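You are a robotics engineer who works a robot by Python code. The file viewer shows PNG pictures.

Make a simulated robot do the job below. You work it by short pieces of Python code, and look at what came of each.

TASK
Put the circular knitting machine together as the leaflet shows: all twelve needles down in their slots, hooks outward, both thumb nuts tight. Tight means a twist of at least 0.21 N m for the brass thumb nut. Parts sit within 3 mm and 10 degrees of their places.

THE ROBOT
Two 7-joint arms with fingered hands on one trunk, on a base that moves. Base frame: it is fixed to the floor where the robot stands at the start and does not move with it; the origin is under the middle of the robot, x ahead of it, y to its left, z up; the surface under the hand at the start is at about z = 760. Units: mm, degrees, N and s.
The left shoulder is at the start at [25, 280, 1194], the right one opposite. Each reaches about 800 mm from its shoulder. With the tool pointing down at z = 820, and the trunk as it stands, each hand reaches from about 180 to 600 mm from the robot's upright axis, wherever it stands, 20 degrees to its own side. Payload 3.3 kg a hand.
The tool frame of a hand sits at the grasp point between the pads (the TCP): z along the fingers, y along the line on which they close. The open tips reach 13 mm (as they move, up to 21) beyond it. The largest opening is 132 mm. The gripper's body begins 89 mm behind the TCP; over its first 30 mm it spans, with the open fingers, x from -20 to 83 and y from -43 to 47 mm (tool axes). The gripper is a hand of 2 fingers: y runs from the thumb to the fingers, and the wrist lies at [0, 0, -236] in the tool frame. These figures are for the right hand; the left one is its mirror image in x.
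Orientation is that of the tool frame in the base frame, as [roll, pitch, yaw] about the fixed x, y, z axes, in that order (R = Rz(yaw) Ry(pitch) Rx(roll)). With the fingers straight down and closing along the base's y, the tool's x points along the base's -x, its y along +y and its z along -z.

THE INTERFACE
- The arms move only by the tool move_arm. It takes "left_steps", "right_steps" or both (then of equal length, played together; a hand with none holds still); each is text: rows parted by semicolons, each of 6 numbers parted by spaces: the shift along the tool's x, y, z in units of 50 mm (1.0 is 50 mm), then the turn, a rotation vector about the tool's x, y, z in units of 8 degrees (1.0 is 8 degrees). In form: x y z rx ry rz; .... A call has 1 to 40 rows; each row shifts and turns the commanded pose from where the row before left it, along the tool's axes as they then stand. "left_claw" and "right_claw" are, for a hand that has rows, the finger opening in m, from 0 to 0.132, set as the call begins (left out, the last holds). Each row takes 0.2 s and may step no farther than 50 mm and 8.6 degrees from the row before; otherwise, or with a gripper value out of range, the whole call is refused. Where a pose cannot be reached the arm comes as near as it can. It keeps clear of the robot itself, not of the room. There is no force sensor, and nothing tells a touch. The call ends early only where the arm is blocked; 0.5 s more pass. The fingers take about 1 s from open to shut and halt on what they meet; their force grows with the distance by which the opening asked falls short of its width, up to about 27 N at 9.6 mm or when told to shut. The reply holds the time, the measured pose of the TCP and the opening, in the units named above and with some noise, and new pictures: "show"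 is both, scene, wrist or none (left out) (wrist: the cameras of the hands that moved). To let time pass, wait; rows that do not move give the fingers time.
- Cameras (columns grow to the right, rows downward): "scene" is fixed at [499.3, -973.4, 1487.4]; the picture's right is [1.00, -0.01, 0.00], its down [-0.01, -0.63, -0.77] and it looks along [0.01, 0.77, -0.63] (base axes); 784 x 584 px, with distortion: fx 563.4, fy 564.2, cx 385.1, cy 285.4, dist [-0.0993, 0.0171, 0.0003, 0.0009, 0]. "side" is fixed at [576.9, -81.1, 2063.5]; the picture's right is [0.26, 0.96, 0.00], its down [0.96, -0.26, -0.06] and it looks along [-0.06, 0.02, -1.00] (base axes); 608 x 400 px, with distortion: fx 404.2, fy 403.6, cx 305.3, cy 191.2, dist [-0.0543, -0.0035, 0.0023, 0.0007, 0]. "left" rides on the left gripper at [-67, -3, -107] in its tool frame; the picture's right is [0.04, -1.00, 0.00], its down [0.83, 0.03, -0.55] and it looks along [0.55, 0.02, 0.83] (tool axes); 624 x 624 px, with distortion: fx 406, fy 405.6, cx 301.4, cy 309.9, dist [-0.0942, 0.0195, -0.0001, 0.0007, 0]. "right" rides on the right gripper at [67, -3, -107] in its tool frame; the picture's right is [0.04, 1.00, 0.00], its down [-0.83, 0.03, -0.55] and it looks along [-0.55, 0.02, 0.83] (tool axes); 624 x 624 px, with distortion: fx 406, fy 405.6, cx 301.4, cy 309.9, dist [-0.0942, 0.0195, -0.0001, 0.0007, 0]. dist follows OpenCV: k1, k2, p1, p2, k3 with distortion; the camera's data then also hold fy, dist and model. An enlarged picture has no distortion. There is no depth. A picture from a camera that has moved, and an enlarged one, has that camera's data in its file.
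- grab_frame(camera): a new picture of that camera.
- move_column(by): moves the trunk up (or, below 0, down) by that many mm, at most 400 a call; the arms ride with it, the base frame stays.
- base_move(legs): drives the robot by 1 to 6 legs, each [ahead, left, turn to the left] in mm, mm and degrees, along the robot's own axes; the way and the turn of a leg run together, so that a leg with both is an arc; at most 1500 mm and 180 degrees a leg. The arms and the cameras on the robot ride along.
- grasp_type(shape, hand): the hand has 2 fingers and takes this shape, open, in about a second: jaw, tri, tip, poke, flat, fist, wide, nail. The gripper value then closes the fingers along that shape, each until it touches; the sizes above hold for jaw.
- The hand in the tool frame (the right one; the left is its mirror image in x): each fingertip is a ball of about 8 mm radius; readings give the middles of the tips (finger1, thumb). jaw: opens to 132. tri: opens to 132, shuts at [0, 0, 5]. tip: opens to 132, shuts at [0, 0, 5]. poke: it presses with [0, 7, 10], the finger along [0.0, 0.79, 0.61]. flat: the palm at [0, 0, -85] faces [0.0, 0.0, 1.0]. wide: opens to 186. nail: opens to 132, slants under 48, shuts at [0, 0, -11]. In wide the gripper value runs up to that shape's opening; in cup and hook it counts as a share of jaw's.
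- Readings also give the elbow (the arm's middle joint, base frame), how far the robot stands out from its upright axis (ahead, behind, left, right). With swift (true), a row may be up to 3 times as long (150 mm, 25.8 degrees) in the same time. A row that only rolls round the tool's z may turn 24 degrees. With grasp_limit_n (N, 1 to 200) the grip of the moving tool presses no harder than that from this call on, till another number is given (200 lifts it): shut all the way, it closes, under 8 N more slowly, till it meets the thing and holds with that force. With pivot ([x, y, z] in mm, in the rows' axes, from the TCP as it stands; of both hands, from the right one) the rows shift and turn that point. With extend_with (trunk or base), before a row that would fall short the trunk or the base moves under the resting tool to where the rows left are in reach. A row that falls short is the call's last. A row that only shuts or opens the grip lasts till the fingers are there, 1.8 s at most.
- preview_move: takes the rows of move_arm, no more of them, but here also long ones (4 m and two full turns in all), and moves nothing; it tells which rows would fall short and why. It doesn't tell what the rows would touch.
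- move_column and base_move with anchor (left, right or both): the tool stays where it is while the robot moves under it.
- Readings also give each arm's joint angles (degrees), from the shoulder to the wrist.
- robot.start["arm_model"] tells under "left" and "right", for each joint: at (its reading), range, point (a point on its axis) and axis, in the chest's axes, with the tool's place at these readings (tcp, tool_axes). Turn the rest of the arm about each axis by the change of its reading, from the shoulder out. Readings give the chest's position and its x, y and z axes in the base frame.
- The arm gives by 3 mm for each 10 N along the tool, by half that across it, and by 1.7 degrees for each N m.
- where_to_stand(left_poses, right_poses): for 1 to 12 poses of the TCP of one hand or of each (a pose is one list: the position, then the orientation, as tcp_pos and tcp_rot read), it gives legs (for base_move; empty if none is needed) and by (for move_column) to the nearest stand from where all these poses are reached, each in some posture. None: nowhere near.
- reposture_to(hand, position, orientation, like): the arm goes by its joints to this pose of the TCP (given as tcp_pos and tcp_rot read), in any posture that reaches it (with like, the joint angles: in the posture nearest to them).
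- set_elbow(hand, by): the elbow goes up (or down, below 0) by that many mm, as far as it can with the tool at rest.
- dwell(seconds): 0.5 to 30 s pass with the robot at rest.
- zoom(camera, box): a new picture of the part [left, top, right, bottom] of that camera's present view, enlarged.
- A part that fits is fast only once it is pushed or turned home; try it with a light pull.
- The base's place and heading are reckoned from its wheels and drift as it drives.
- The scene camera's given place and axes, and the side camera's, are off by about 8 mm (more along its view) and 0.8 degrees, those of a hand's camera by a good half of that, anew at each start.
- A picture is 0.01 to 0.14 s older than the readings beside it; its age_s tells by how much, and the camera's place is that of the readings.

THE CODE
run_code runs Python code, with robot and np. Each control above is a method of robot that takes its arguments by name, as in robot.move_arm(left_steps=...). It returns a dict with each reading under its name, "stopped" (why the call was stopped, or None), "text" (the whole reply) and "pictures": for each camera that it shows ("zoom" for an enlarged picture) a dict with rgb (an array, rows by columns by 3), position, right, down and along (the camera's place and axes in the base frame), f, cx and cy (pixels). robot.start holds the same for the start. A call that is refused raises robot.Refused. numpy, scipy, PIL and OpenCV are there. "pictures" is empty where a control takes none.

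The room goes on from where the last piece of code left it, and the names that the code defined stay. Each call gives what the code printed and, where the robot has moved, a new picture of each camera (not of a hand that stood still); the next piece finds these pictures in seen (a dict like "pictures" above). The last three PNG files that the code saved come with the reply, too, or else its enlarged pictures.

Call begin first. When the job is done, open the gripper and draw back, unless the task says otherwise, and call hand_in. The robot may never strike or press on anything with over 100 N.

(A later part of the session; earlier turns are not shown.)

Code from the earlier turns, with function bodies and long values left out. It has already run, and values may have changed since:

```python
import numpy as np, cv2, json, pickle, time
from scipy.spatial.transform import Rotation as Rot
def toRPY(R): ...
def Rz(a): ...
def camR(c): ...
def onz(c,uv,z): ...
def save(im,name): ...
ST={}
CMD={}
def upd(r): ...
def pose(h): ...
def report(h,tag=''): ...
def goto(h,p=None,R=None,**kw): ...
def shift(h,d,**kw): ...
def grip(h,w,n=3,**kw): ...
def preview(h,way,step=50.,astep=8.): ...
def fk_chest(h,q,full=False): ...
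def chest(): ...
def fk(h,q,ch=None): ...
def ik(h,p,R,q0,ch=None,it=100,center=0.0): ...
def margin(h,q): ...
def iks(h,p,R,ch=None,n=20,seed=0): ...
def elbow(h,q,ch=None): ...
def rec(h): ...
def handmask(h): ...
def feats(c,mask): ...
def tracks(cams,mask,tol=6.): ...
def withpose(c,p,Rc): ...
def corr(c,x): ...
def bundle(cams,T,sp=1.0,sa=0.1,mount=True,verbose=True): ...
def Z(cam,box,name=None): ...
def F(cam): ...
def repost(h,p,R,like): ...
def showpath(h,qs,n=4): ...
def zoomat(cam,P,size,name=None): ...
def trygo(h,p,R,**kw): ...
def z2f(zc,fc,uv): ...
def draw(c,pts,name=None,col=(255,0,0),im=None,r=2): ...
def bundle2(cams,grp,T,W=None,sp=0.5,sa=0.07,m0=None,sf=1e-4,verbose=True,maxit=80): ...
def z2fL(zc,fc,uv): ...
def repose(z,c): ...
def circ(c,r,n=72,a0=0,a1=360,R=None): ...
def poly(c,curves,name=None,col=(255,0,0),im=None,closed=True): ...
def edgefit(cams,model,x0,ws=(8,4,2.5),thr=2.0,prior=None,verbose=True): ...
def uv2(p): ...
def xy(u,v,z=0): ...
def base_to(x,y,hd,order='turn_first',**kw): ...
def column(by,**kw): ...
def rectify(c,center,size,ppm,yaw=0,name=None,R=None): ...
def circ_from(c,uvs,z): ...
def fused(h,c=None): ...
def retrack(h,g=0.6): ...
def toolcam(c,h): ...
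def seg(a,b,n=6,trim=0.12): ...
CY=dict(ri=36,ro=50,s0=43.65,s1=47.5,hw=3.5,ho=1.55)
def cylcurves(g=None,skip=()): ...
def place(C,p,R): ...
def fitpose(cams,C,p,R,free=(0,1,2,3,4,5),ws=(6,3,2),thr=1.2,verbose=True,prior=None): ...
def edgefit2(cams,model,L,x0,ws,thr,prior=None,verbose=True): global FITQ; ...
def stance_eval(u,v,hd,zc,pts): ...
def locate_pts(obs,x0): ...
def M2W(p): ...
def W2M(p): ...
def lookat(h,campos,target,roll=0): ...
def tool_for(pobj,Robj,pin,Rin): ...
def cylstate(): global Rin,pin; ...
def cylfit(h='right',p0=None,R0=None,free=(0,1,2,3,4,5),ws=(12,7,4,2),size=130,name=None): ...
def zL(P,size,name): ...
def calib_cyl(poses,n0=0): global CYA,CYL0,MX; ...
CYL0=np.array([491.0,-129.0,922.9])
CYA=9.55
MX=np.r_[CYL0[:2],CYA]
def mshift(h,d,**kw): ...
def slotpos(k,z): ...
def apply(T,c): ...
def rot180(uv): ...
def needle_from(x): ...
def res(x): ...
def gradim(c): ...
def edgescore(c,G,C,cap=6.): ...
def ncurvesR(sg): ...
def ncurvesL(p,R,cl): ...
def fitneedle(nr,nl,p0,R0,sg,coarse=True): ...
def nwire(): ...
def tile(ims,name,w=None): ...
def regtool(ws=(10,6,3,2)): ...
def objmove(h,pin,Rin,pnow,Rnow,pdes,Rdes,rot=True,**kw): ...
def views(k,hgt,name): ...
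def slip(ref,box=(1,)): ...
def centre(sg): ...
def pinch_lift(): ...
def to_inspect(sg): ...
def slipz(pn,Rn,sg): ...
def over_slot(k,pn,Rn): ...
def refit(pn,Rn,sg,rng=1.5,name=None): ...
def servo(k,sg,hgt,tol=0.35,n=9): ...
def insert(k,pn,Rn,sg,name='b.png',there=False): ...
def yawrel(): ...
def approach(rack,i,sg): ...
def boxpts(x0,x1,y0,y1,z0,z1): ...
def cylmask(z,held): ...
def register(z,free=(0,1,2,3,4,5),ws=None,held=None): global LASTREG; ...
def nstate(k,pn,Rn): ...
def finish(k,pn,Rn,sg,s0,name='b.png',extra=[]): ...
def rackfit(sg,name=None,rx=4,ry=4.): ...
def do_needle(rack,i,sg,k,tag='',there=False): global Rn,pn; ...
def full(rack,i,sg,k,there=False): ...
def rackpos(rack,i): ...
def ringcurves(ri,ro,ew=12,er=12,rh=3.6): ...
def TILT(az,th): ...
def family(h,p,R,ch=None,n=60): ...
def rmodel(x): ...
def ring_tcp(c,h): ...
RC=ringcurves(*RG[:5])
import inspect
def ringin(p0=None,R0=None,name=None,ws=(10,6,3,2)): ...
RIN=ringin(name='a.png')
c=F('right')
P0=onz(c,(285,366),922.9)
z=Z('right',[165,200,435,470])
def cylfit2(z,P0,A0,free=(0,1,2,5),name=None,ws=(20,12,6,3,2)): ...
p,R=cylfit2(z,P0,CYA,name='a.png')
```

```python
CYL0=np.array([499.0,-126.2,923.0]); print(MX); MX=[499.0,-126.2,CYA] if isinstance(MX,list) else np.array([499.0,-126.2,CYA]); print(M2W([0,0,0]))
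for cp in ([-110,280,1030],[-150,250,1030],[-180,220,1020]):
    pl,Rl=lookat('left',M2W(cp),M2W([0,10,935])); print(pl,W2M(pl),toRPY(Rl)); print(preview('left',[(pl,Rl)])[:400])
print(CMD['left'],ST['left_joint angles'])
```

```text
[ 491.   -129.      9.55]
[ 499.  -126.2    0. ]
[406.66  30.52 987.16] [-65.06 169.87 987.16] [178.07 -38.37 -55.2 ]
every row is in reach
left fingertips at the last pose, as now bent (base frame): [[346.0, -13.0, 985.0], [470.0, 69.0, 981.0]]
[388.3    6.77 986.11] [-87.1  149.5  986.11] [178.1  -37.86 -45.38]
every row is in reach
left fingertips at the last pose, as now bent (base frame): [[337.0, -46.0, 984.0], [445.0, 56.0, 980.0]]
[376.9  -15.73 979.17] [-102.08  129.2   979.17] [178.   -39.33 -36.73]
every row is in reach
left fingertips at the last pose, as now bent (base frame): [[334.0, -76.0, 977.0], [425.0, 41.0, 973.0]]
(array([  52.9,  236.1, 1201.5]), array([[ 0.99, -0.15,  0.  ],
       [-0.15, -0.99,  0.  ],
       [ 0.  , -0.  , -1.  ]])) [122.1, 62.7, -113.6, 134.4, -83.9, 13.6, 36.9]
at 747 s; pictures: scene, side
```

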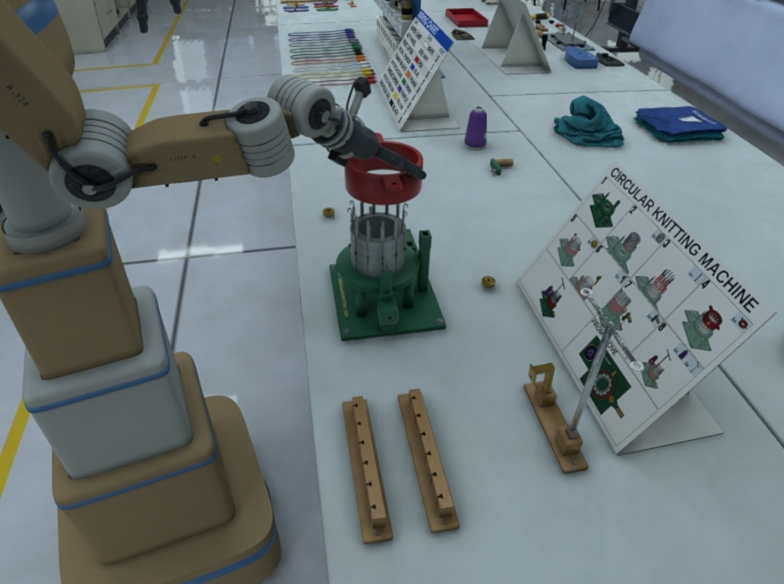

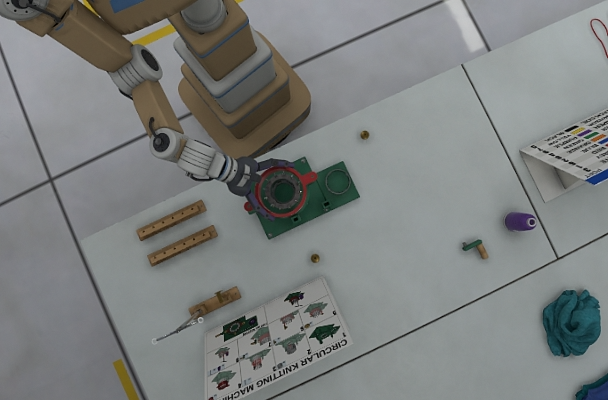

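```python
pl,Rl=lookat('left',M2W([-160,265,1020]),M2W([0,10,935]))
print(preview('left',[(pl,Rl)])[:100])
goto('left',pl,Rl,step=30,astep=7,hold=1)
def ringstate(name=None,zb=[165,200,435,470]):
    global RIN
    c=F('right'); tc=toolcam(c,'right')
    RIN=fitpose([tc],RC,*RIN,ws=(6,3,2),verbose=False); q1=FITQ
    z=Z('right',zb); tz=toolcam(z,'right'); Rt=camR(z).T@camR(tz); pt=z['position']-Rt@tz['position']
    C=[circ([0,0,0],CY['ri'],120)]+[circ([0,0,0],CY['ro'],6,30*k+8,30*k+22) for k in range(12)]
    p,R=fitpose([z],C,CYL0,Rz(CYA),free=(0,1,2),ws=(14,8,4,2),prior=[3,3,1],verbose=False); q2=FITQ
    pr=pt+Rt@RIN[0]-(p-CYL0); Rr=Rt@RIN[1]
    e=Rz(CYA).T@(pr-CYL0); b=Rz(CYA).T@(pr-Rr[:,2]*52.4-CYL0); a=Rot.from_matrix(Rz(CYA).T@Rr@Rz(CYA+90).T@Rz(CYA)).as_rotvec(degrees=True)
    print('ring top',e,'bottom',b,'turn',a,'| cyl seen off',p-CYL0,'in tool',RIN[0],np.round(q1,2),np.round(q2,2))
    if name: save(poly(z,place(C,p,R),closed=False),name)
    return pr,Rr,e,a
pr,Rr,e,a=ringstate()
objmove('right',*RIN,pr,Rr,CYL0+[0,0,110],Rz(CYA+90),step=8,hold=1)
pr,Rr,e,a=ringstate('a.png')
zl=zoomat('left',CYL0+[0,0,40],220); save(np.rot90(zl['rgb'],2),'b.png')
```

```text
every row is in reach
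left fingertips at the last pose, as now bent (base frame): [[326.0, -35.0, 98
 left t 751.7 pos [379.9  17.9 979.9] rpy [178.3 -40.7 -45.5] err [ 2.47 -0.66 -2.03] [ 0.17 -0.25 -0.08] open 131.8 q [  68   13 -113   57  -18   13  -19] 
ring top [  9.2   -3.05 135.28] bottom [ 9.24 -2.7  82.88] turn [ 0.39 -0.05  0.07] | cyl seen off [-2.45  3.12  0.7 ] in tool [ 6.12 -0.34  0.32] [243.   292.     0.21] [193.   192.     0.24]
 right t 753.5 pos [ 493.  -127.1 1029.5] rpy [179.6 -49.4  54.7] err [-1.52 -1.26  0.06] [-0.25  0.16  0.17] open 128.0 q [ 14 -10  12  84 -34 -53  81] 
ring top [ -0.67  -0.13 110.54] bottom [-0.73 -0.27 58.14] turn [-0.15  0.07  0.13] | cyl seen off [-1.77  2.21  0.29] in tool [ 6.12 -0.33  0.37] [246.   292.     0.21] [190.   192.     0.25]
at 754 s; pictures: scene, right, left, side, a.png, b.png
```

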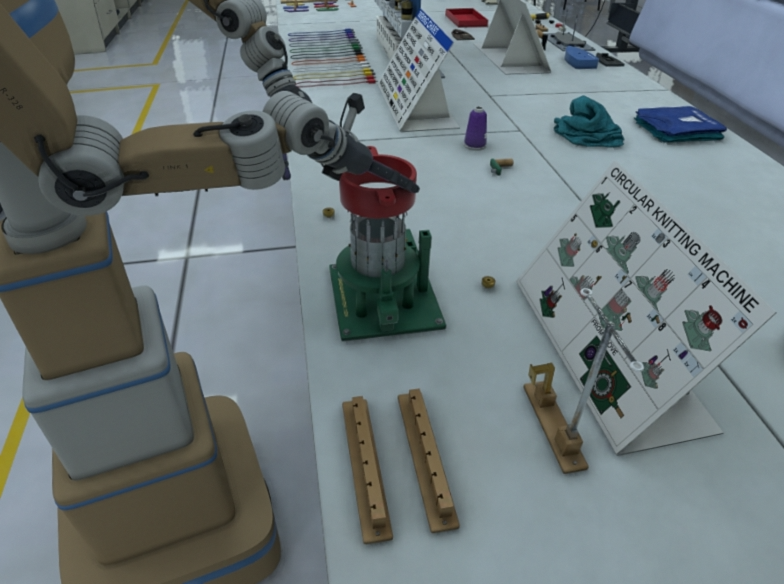

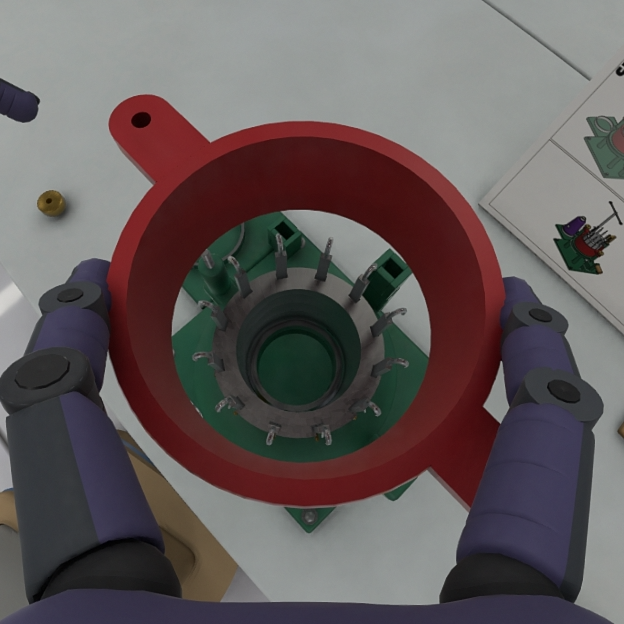

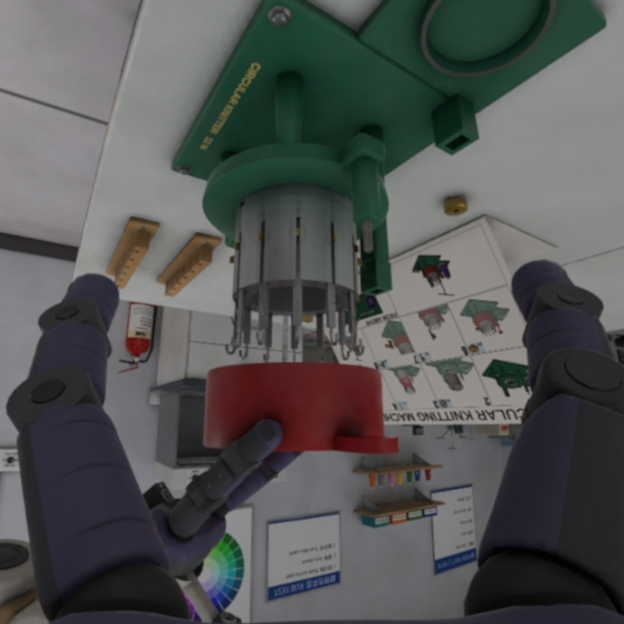

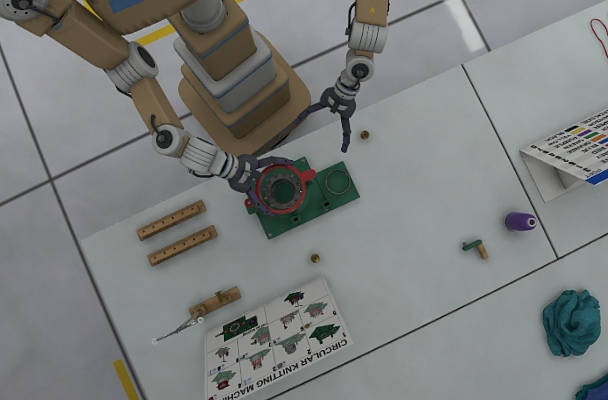

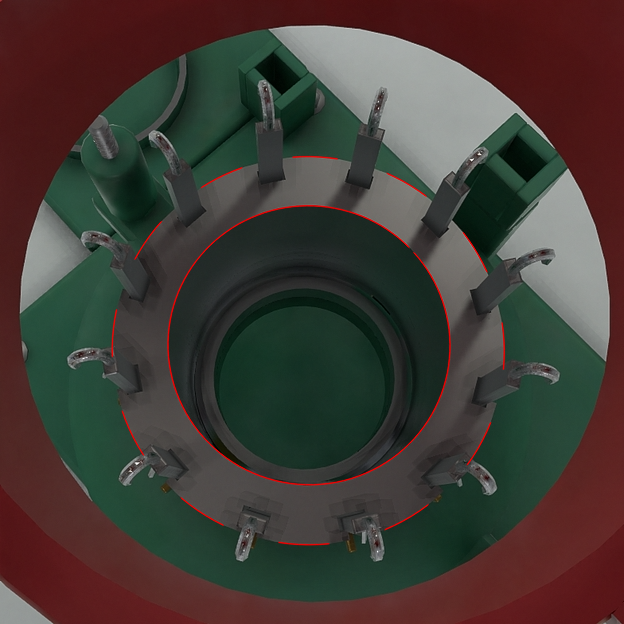

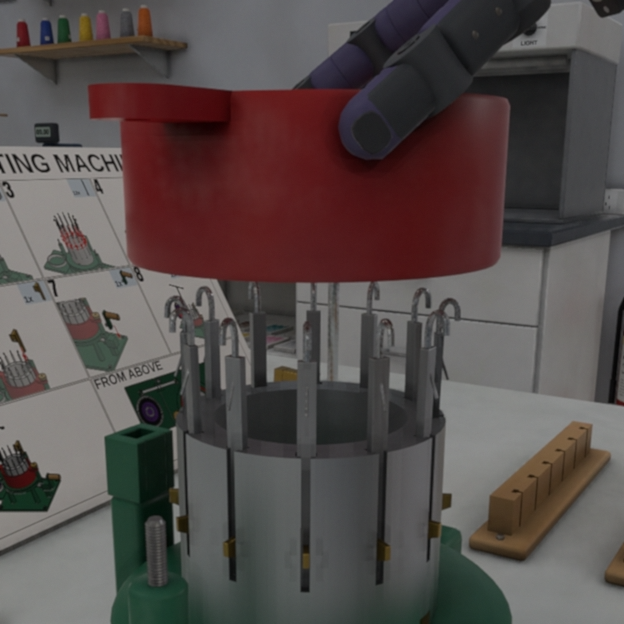

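```python
def ringservo(h,tol=0.35,n=4):
    for i in range(n):
        pr,Rr,e,a=ringstate()
        if np.abs(e[:2]).max()<tol and abs(e[2]-h)<1.2 and np.abs(a).max()<0.4: return pr,Rr,e,a
        if i==n-1: break
        g=1 if abs(e[2]-h)>2 else 0.7
        objmove('right',*RIN,pr,Rr,pr+g*(CYL0+[0,0,h]-pr),Rz(CYA+90),rot=np.abs(a).max()>0.25,step=4,hold=1,quiet=True)
    return pr,Rr,e,a
pr,Rr,e,a=ringservo(99)
z=Z('right',[160,195,440,475]); save(z['rgb'],'a.png')
zl=zoomat('left',CYL0+[0,0,40],150); save(np.rot90(zl['rgb'],2),'b.png')
```

```text
ring top [ -0.67  -0.13 110.55] bottom [-0.73 -0.26 58.15] turn [-0.14  0.07  0.14] | cyl seen off [-1.77  2.22  0.28] in tool [ 6.13 -0.33  0.37] [248.   292.     0.21] [190.   192.     0.26]
ring top [-0.16  1.28 99.63] bottom [-0.11  1.21 47.23] turn [-0.07 -0.05  0.15] | cyl seen off [-1.13  0.81 -0.61] in tool [ 6.12 -0.32  0.39] [247.  292.    0.2] [193.   192.     0.25]
ring top [-0.05  1.1  98.67] bottom [-0.19  0.88 46.27] turn [-0.25  0.15  0.03] | cyl seen off [-0.41  0.06 -0.35] in tool [ 6.14 -0.34  0.41] [246.   292.     0.21] [192.   192.     0.25]
ring top [ 0.45  0.01 98.16] bottom [ 0.4  -0.18 45.76] turn [-0.21  0.05  0.07] | cyl seen off [-0.42 -0.4  -0.55] in tool [ 6.12 -0.33  0.41] [249.   292.     0.23] [192.   192.     0.25]
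at 755 s; pictures: scene, right, side, a.png, b.png
```

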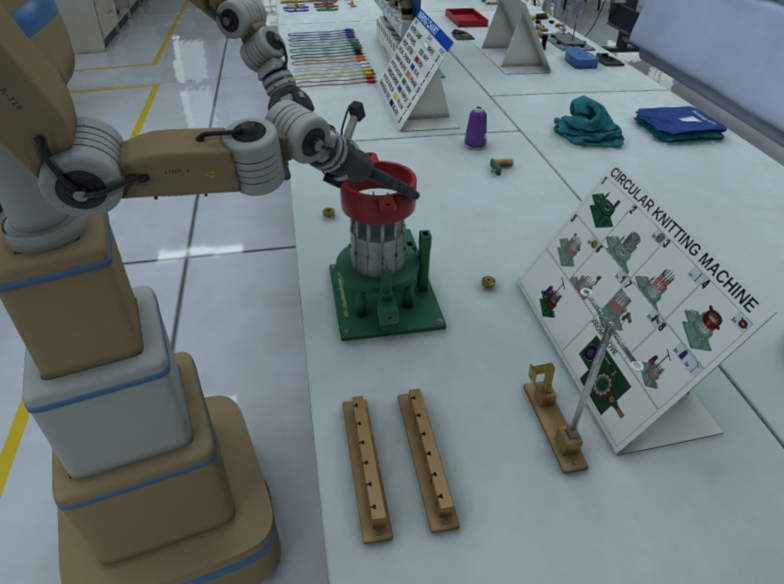

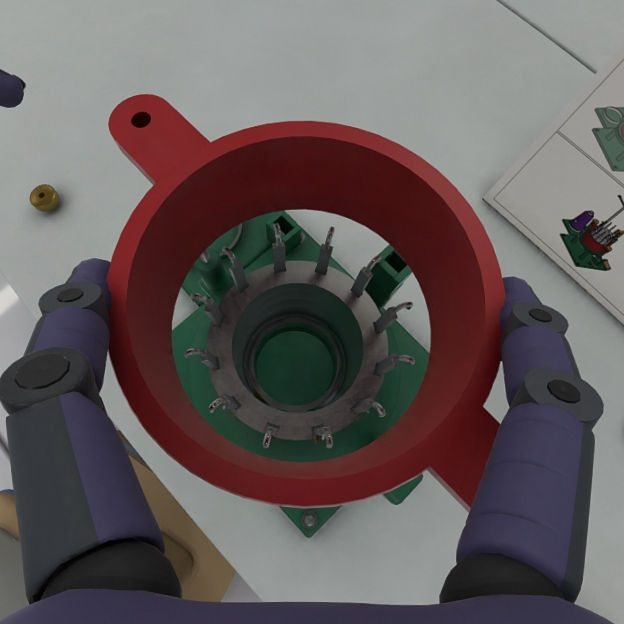

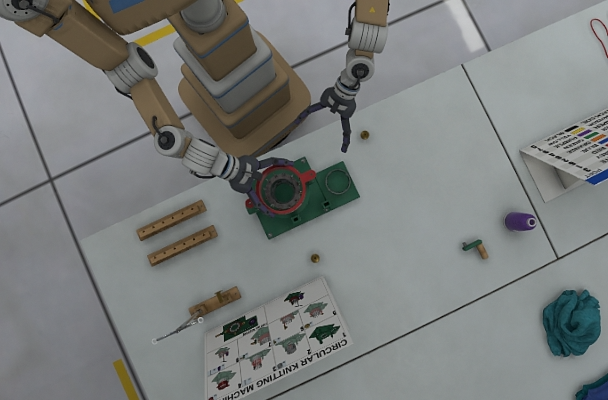

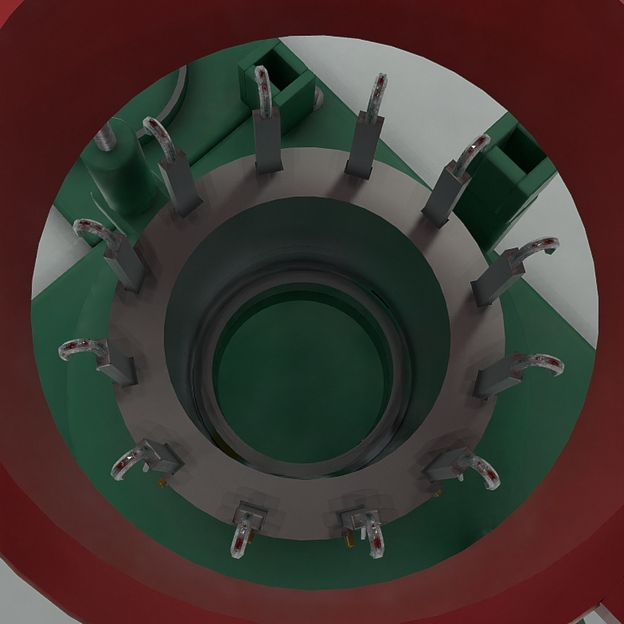

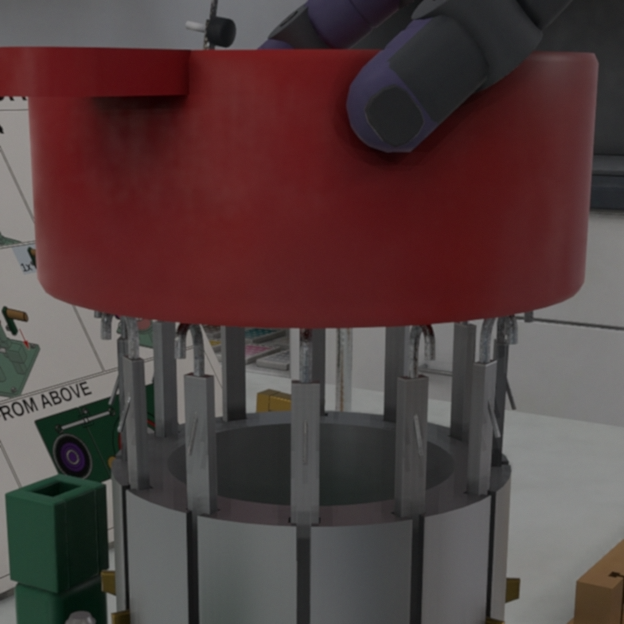

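```python
shift('right',[0,0,-16],step=3,hold=1,quiet=True); ringstate()
pr,Rr,e,a=ringservo(50,tol=0.8,n=2)
pr,Rr,e,a=ringservo(18,tol=0.5,n=3)
z=Z('right',[130,160,480,510]); save(z['rgb'],'a.png')
zl=zoomat('left',CYL0+[0,0,-10],200); save(np.rot90(zl['rgb'],2),'b.png')
```

```text
ring top [ 0.37 -0.13 82.81] bottom [ 0.24 -0.27 30.41] turn [-0.14  0.14  0.04] | cyl seen off [ 0.66  1.15 -0.36] in tool [ 6.15 -0.32  0.42] [246.   292.     0.21] [191.   192.     0.25]
ring top [ 0.4  -0.14 82.8 ] bottom [ 0.24 -0.27 30.41] turn [-0.14  0.17  0.06] | cyl seen off [ 0.66  1.15 -0.36] in tool [ 6.15 -0.3   0.43] [249.   292.     0.23] [191.   192.     0.24]
ring top [-0.87 -0.61 50.82] bottom [-1.02 -0.85 -1.58] turn [-0.26  0.16  0.14] | cyl seen off [-0.78  0.48 -0.62] in tool [ 6.15 -0.29  0.46] [247.   292.     0.23] [188.   192.     0.27]
ring top [-0.86 -0.57 50.82] bottom [-1.02 -0.84 -1.58] turn [-0.3   0.17  0.13] | cyl seen off [-0.78  0.48 -0.62] in tool [ 6.17 -0.31  0.49] [248.   292.     0.23] [188.   192.     0.26]
ring top [ 0.7 -0.5 17.3] bottom [  0.95  -0.29 -35.1 ] turn [ 0.23 -0.28 -0.3 ] | cyl seen off [-0.72  0.18  1.01] in tool [ 6.15 -0.29  0.58] [235.   292.     0.24] [166.   192.     0.27]
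ring top [ 0.12 -0.66 17.28] bottom [  0.21  -0.57 -35.12] turn [ 0.1  -0.09  0.04] | cyl seen off [-1.6   1.23  0.9 ] in tool [ 6.16 -0.29  0.6 ] [238.   292.     0.23] [165.  192.    0.3]
at 762 s; pictures: scene, right, side, a.png, b.png
```

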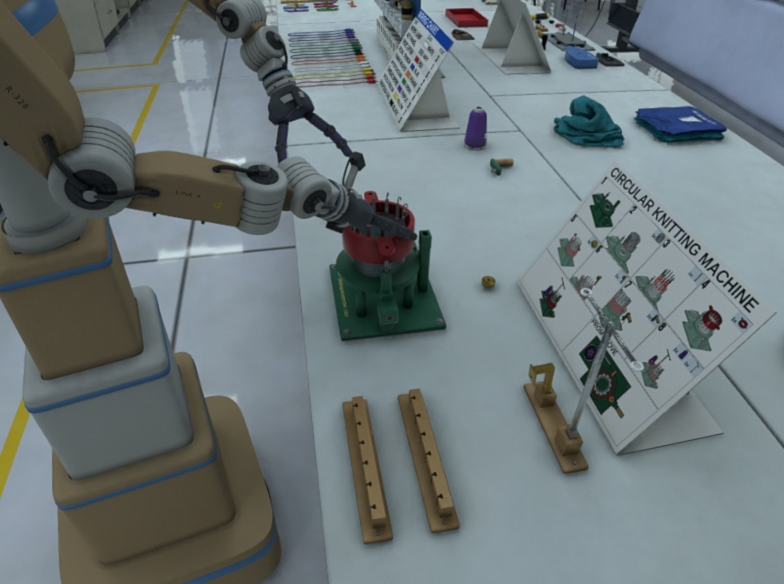

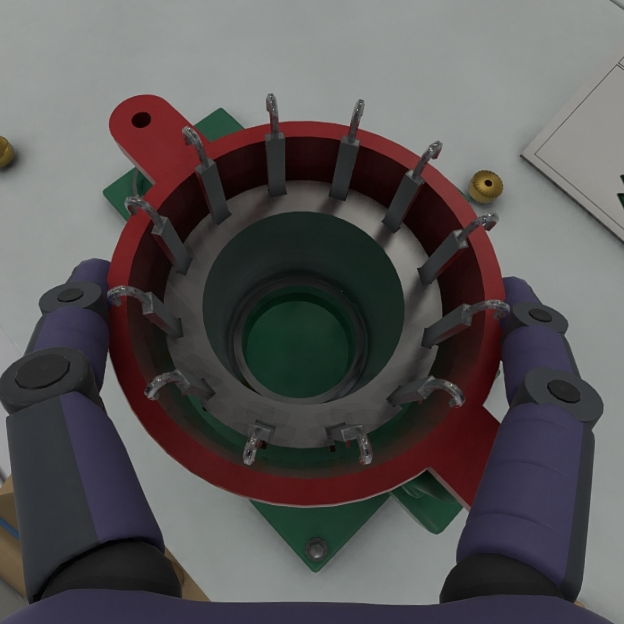

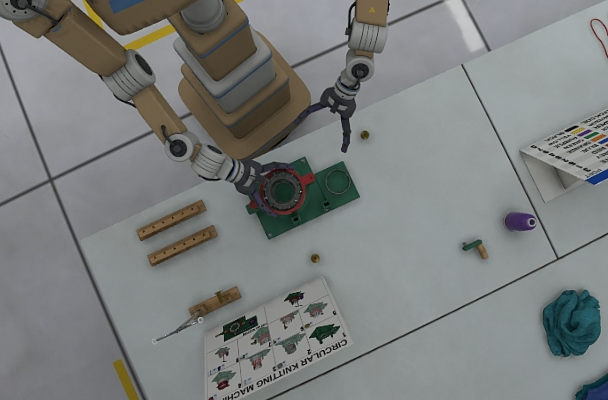

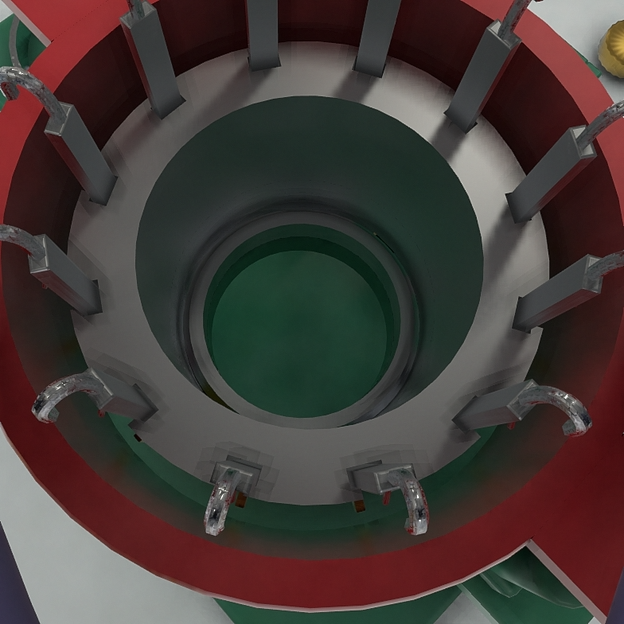

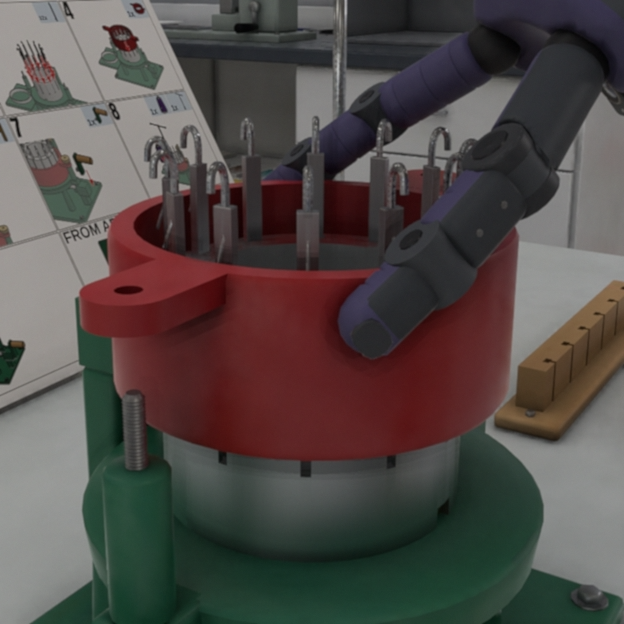

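```python
pr,Rr,e,a=ringservo(1.5,tol=0.35,n=4)
zl=zoomat('left',M2W([0,88,915]),50); 
im=zl['rgb']; save(np.rot90(im,2),'b.png')
zl2=zoomat('left',CYL0+[0,0,10],200); save(np.rot90(zl2['rgb'],2),'c.png')
z=Z('right',[90,75,200,185]); save(z['rgb'],'a.png')
```

```text
ring top [ 0.12 -0.66 17.29] bottom [  0.21  -0.58 -35.11] turn [ 0.09 -0.1   0.03] | cyl seen off [-1.6   1.23  0.91] in tool [ 6.17 -0.29  0.59] [239.   292.     0.24] [165.   192.     0.29]
ring top [0.31 0.64 2.63] bottom [  0.47   0.75 -49.77] turn [ 0.13 -0.18  0.15] | cyl seen off [-1.48  0.8   1.54] in tool [ 6.14 -0.31  0.62] [217.   292.     0.23] [135.   192.     0.19]
ring top [-0.04  0.45  1.64] bottom [  0.06   0.52 -50.76] turn [ 0.07 -0.11  0.06] | cyl seen off [-1.27  1.82  1.09] in tool [ 6.2  -0.32  0.65] [219.   292.     0.25] [132.   192.     0.23]
ring top [-0.36  0.24  1.24] bottom [ -0.21   0.38 -51.15] turn [ 0.16 -0.16  0.08] | cyl seen off [-1.25  1.92  1.15] in tool [ 6.16 -0.31  0.63] [213.   292.     0.22] [128.   192.     0.23]
at 764 s; pictures: scene, right, side, b.png, c.png, a.png
```

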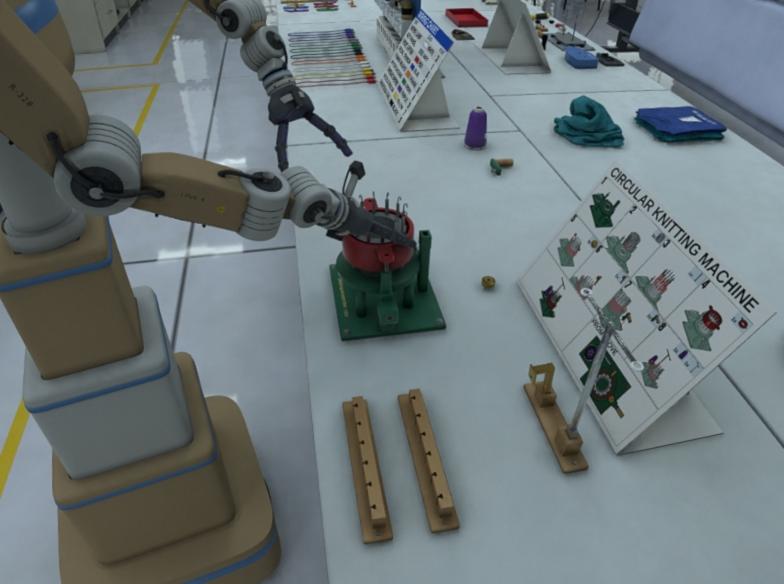

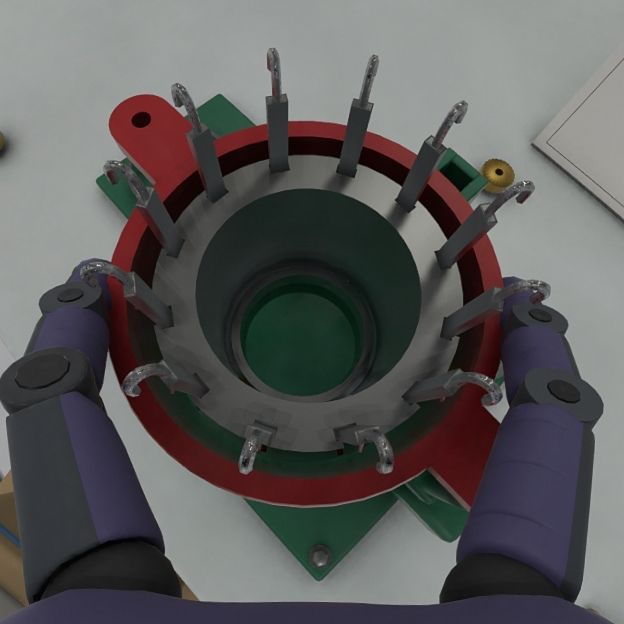

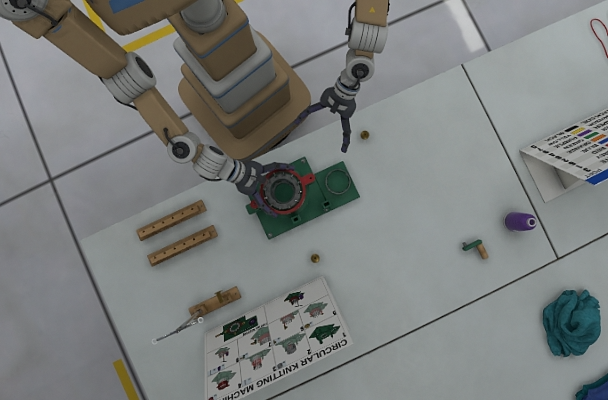

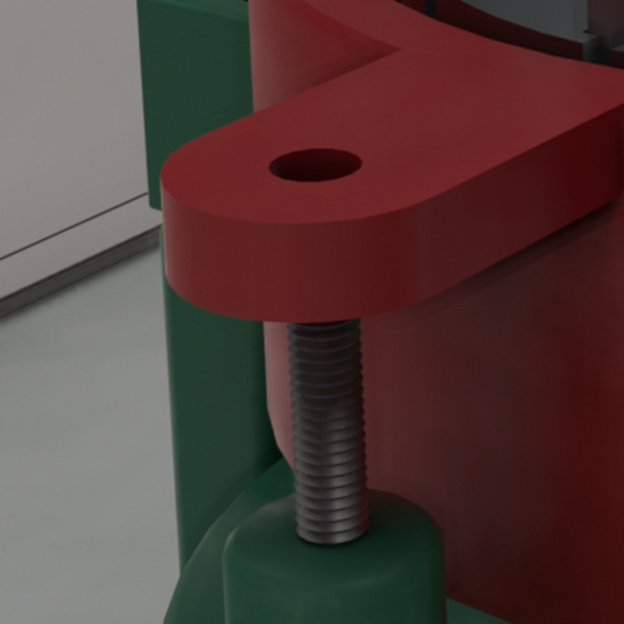

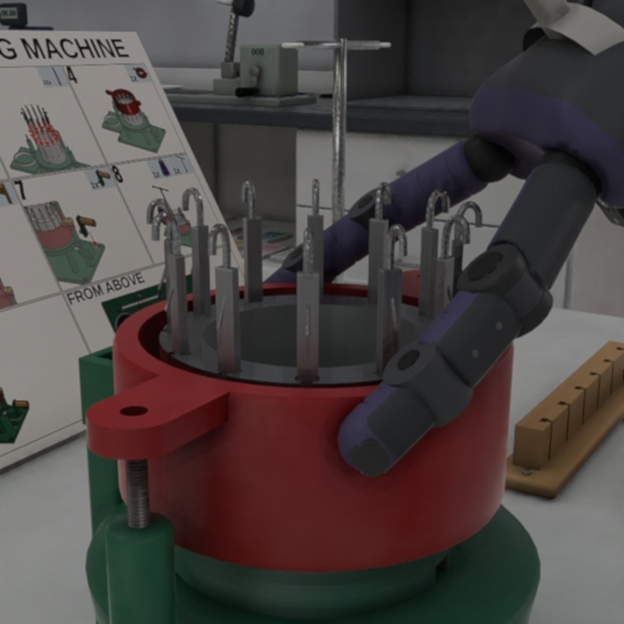

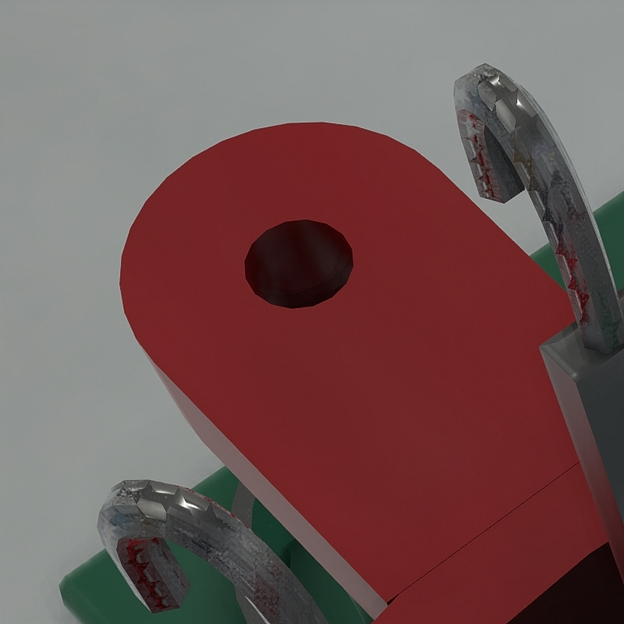

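```python
shift('right',[0,0,-9],step=1.5,hold=1)
pr,Rr,e,a=ringstate(zb=[130,130,490,490])
zl=zoomat('left',M2W([0,88,910]),50); save(np.rot90(zl['rgb'],2),'b.png')
zl2=zoomat('left',CYL0+[0,0,10],200); save(np.rot90(zl2['rgb'],2),'c.png')
```

```text
right t 766.2 pos [ 494.3 -127.6  911.3] rpy [179.8 -49.9  54.6] err [-0.8  -1.27  0.43] [ 0.19 -0.15  0.06] open 128.0 q [ 19  -6  10  50 -25 -25  68] 
ring top [ 0.04  0.26 -7.75] bottom [  0.14   0.39 -60.15] turn [ 0.14 -0.12  0.07] | cyl seen off [-0.98  0.62 -0.42] in tool [ 6.12 -0.27  0.73] [200.   292.     0.24] [188.   192.     0.25]
at 766 s; pictures: scene, right, side, b.png, c.png
```

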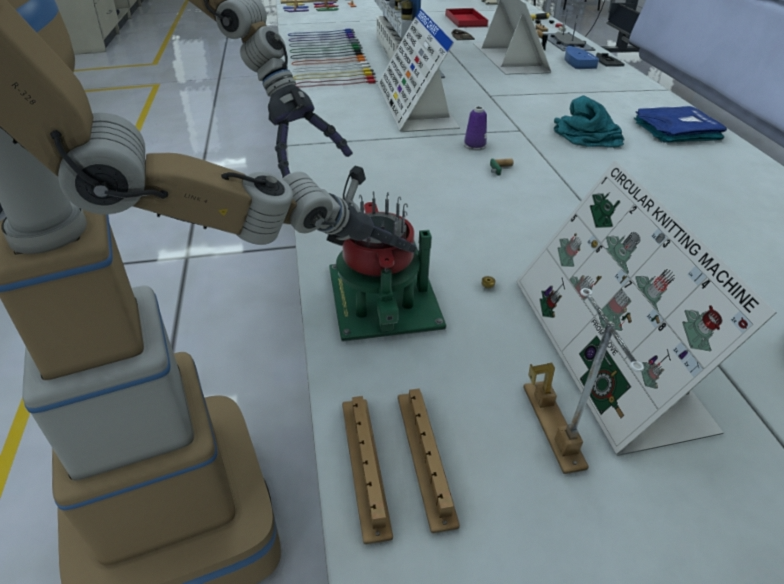

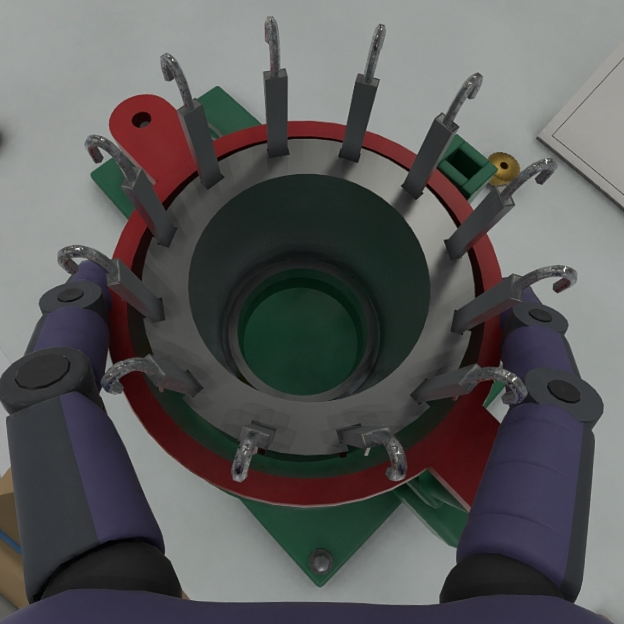

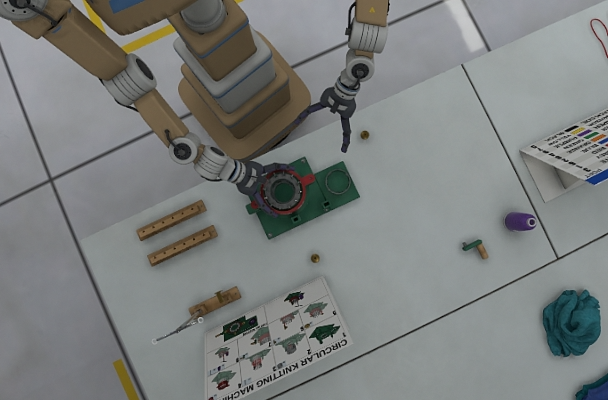

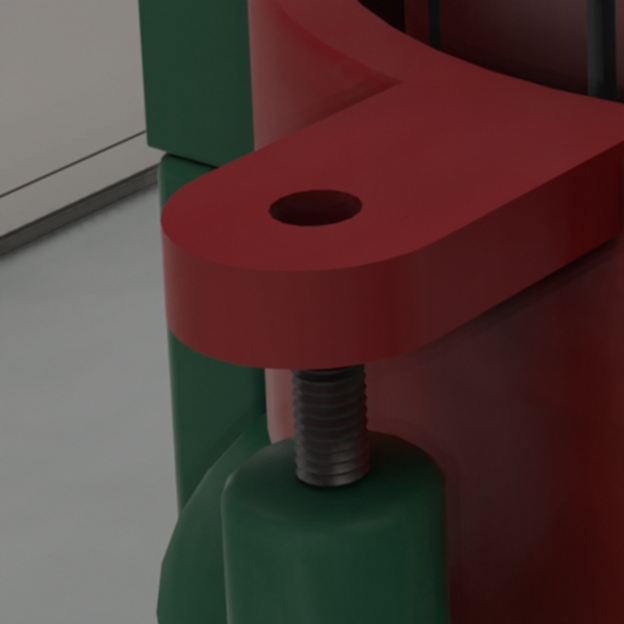

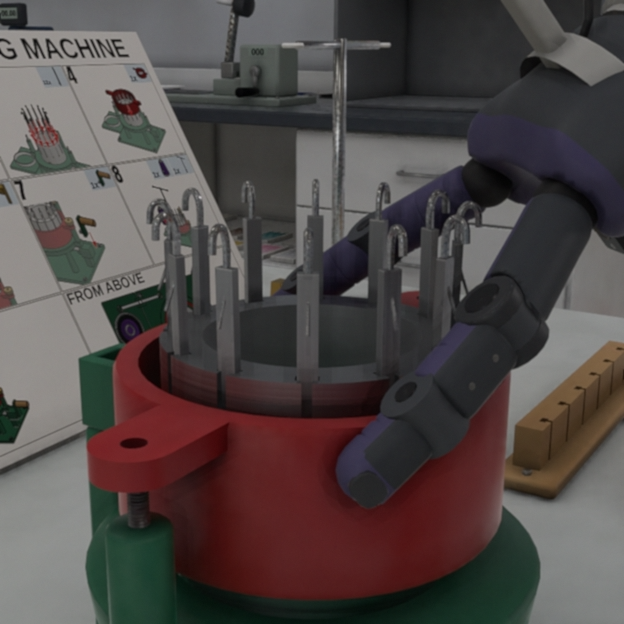

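```python
shift('right',[0,0,-13],step=2,hold=1)
pr,Rr,e,a=ringstate(zb=[110,90,510,490])
zl=zoomat('left',M2W([0,88,900]),50); save(np.rot90(zl['rgb'],2),'b.png')
zl2=zoomat('left',CYL0+[0,0,-10],220); save(np.rot90(zl2['rgb'],2),'c.png')
```

```text
right t 768.0 pos [ 493.4 -127.6  899.7] rpy [179.8 -50.   54.6] err [-1.7  -1.27  1.83] [ 0.27 -0.21  0.06] open 128.0 q [ 21  -5  10  44 -24 -22  66] 
ring top [ -0.06   0.19 -20.43] bottom [  0.37   0.47 -72.83] turn [ 0.31 -0.47  0.11] | cyl seen off [-0.65  0.44  0.7 ] in tool [6.02 0.18 0.89] [148.   292.     0.29] [185.   192.     0.27]
at 768 s; pictures: scene, right, side, b.png, c.png
```

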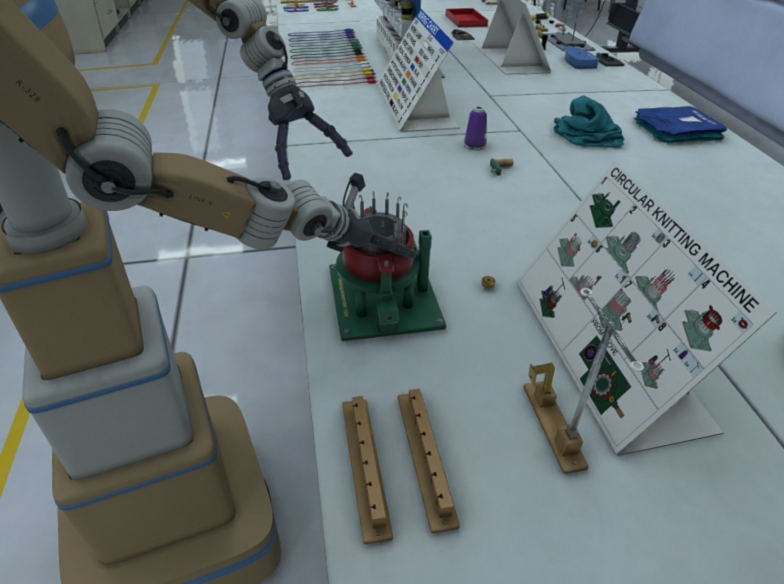

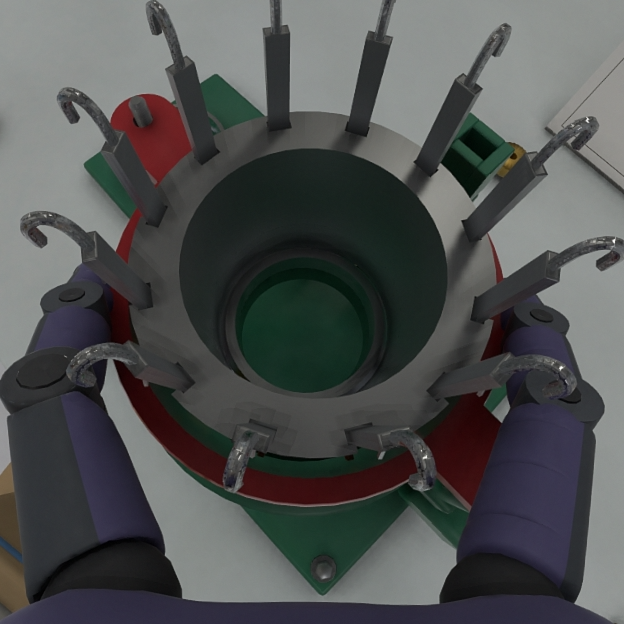

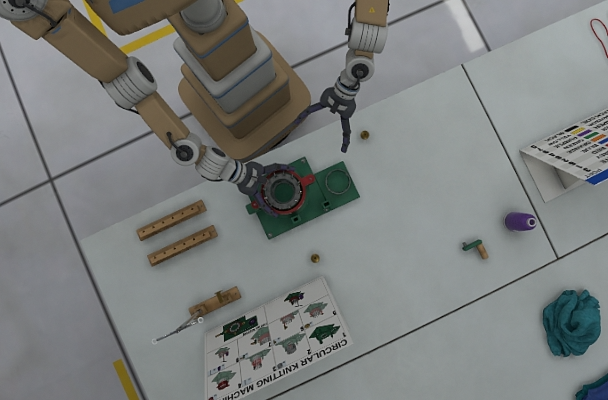

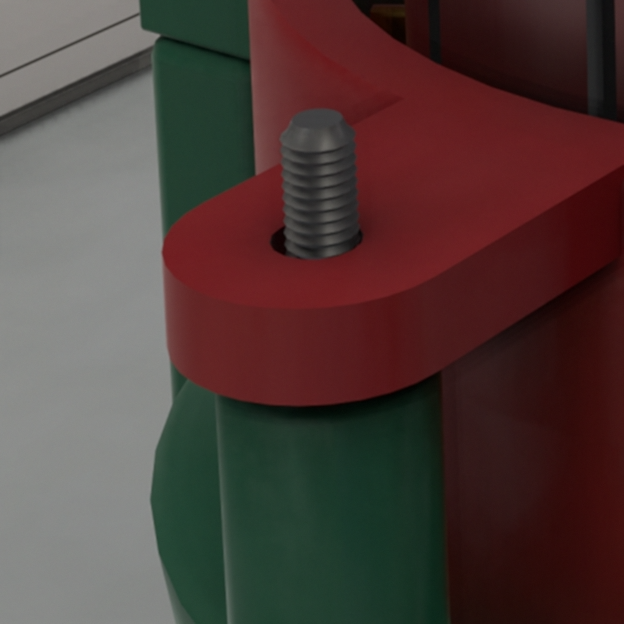

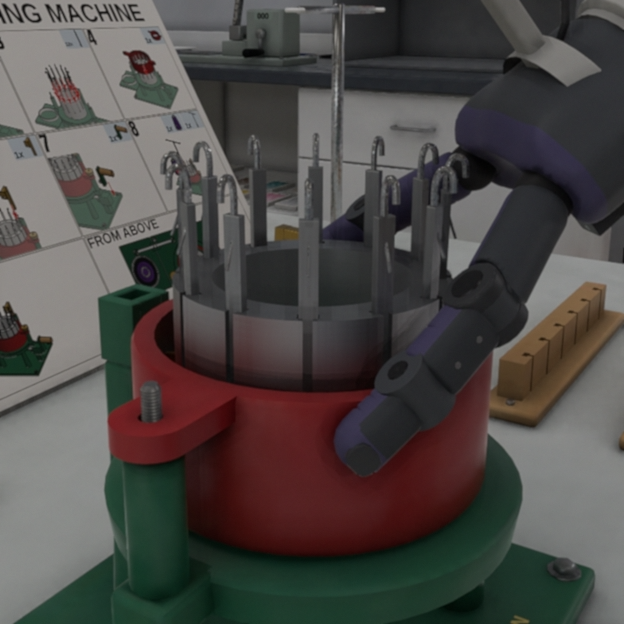

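```python
shift('right',[0,0,-3.4],step=1.2,hold=2)
zl=zoomat('left',M2W([0,88,900]),50); a1=np.rot90(zl['rgb'],2)
grip('right',150,n=5)
zl=zoomat('left',M2W([0,88,900]),50); a2=np.rot90(zl['rgb'],2)
p,R=CMD['right']; goto('right',p-R[:,2]*45+[0,0,10],step=8,hold=1)
shift('right',[0,0,95],step=15,hold=1)
tile([a1[:,120:480],a2[:,120:480]],'b.png')
zl2=zoomat('left',CYL0+[0,0,-10],220); save(np.rot90(zl2['rgb'],2),'c.png')
```

```text
right t 769.1 pos [ 493.9 -127.2  895.9] rpy [-179.9  -50.    54.4] err [-1.2  -0.87  1.43] [ 0.38 -0.05  0.08] open 128.0 q [ 22  -5  10  42 -24 -20  66] 
 right t 771.3 pos [ 494.5 -127.9  895. ] rpy [179.8 -50.   54.7] err [-0.6  -1.57  0.53] [ 0.27 -0.21  0.16] open 150.8 q [ 22  -5  10  42 -24 -20  66] 
 right t 773.1 pos [ 474.3 -156.6  936.2] rpy [179.9 -49.8  54.5] err [-0.78 -2.42  2.6 ] [ 0.15 -0.04  0.03] open 150.8 q [ 10  -6  12  69 -31 -34  73] 
 right t 775.1 pos [ 473.2 -154.9 1030. ] rpy [179.9 -49.8  54.6] err [-1.88 -0.72  1.4 ] [ 0.15 -0.04  0.13] open 150.8 q [  9 -10  16  91 -43 -54  85]
at 775 s; pictures: scene, right, side, b.png, c.png
```

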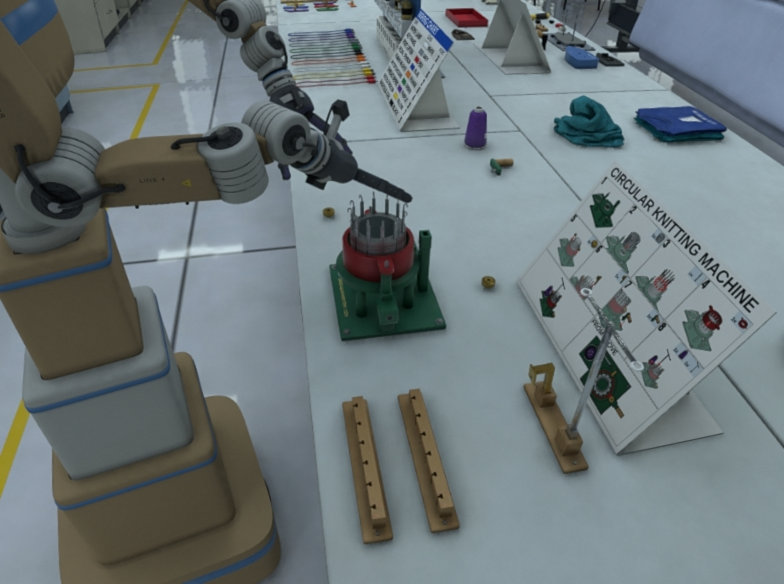

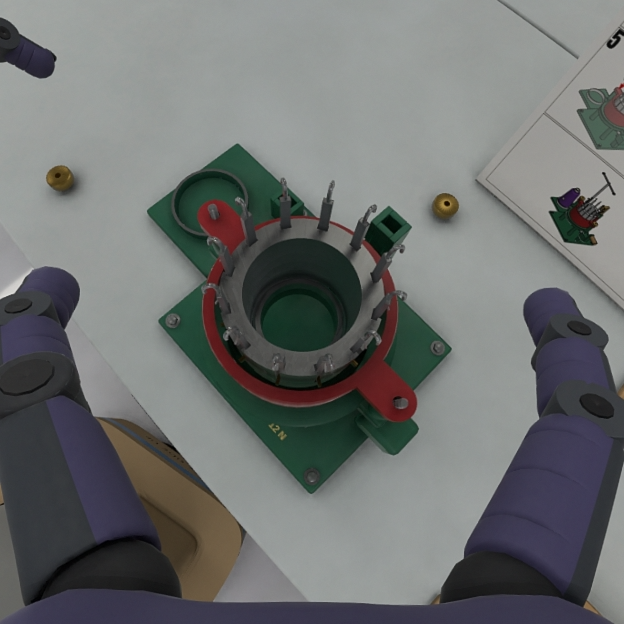

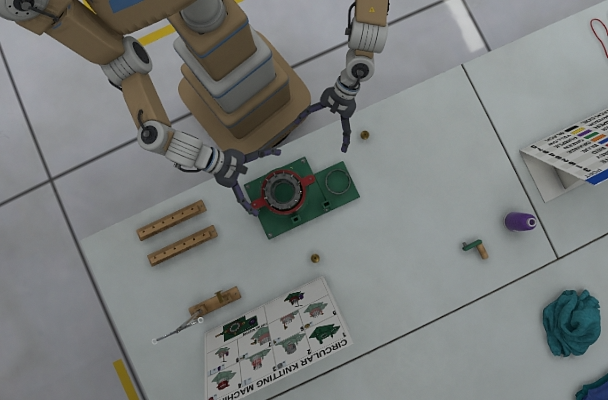

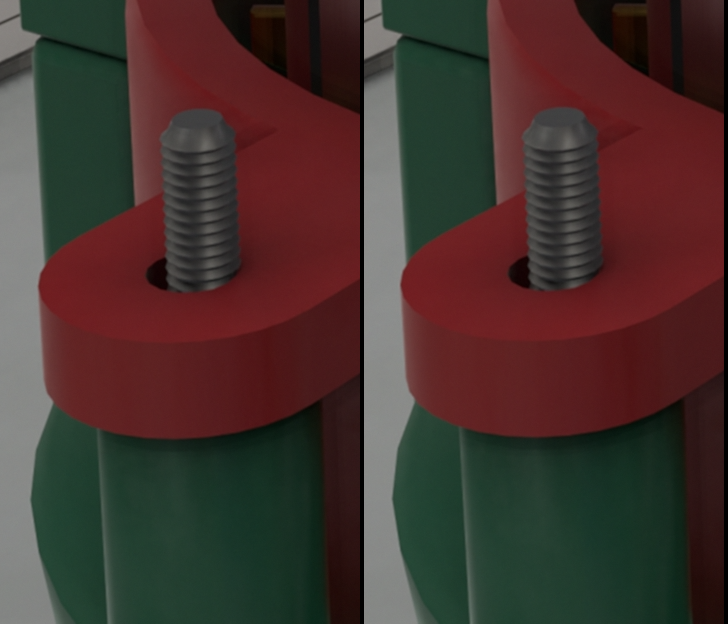

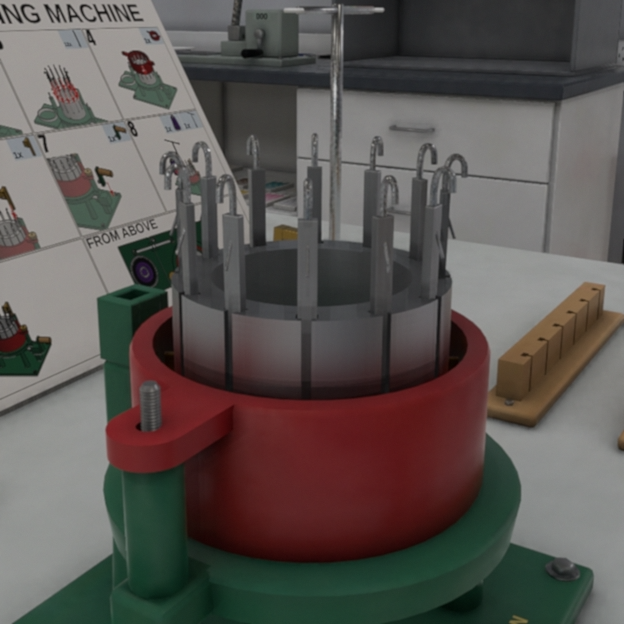

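```python
z1=Z('right',[420,180,472,232]); z2=Z('right',[35,153,87,205]); z3=Z('left',[430,180,482,232])
tile([z1['rgb'],z2['rgb'],np.rot90(z3['rgb'],2)],'a.png')
z4=Z('left',[455,340,545,430]); save(np.rot90(z4['rgb'],2),'b.png')
print(onz(z1,(312,312),772),onz(z2,(312,312),772))
print(robot.grasp_type.__doc__)
```

```text
[720.59 -90.39 772.  ] [383.14 170.74 772.  ]
None
at 775 s; pictures: a.png, b.png
```

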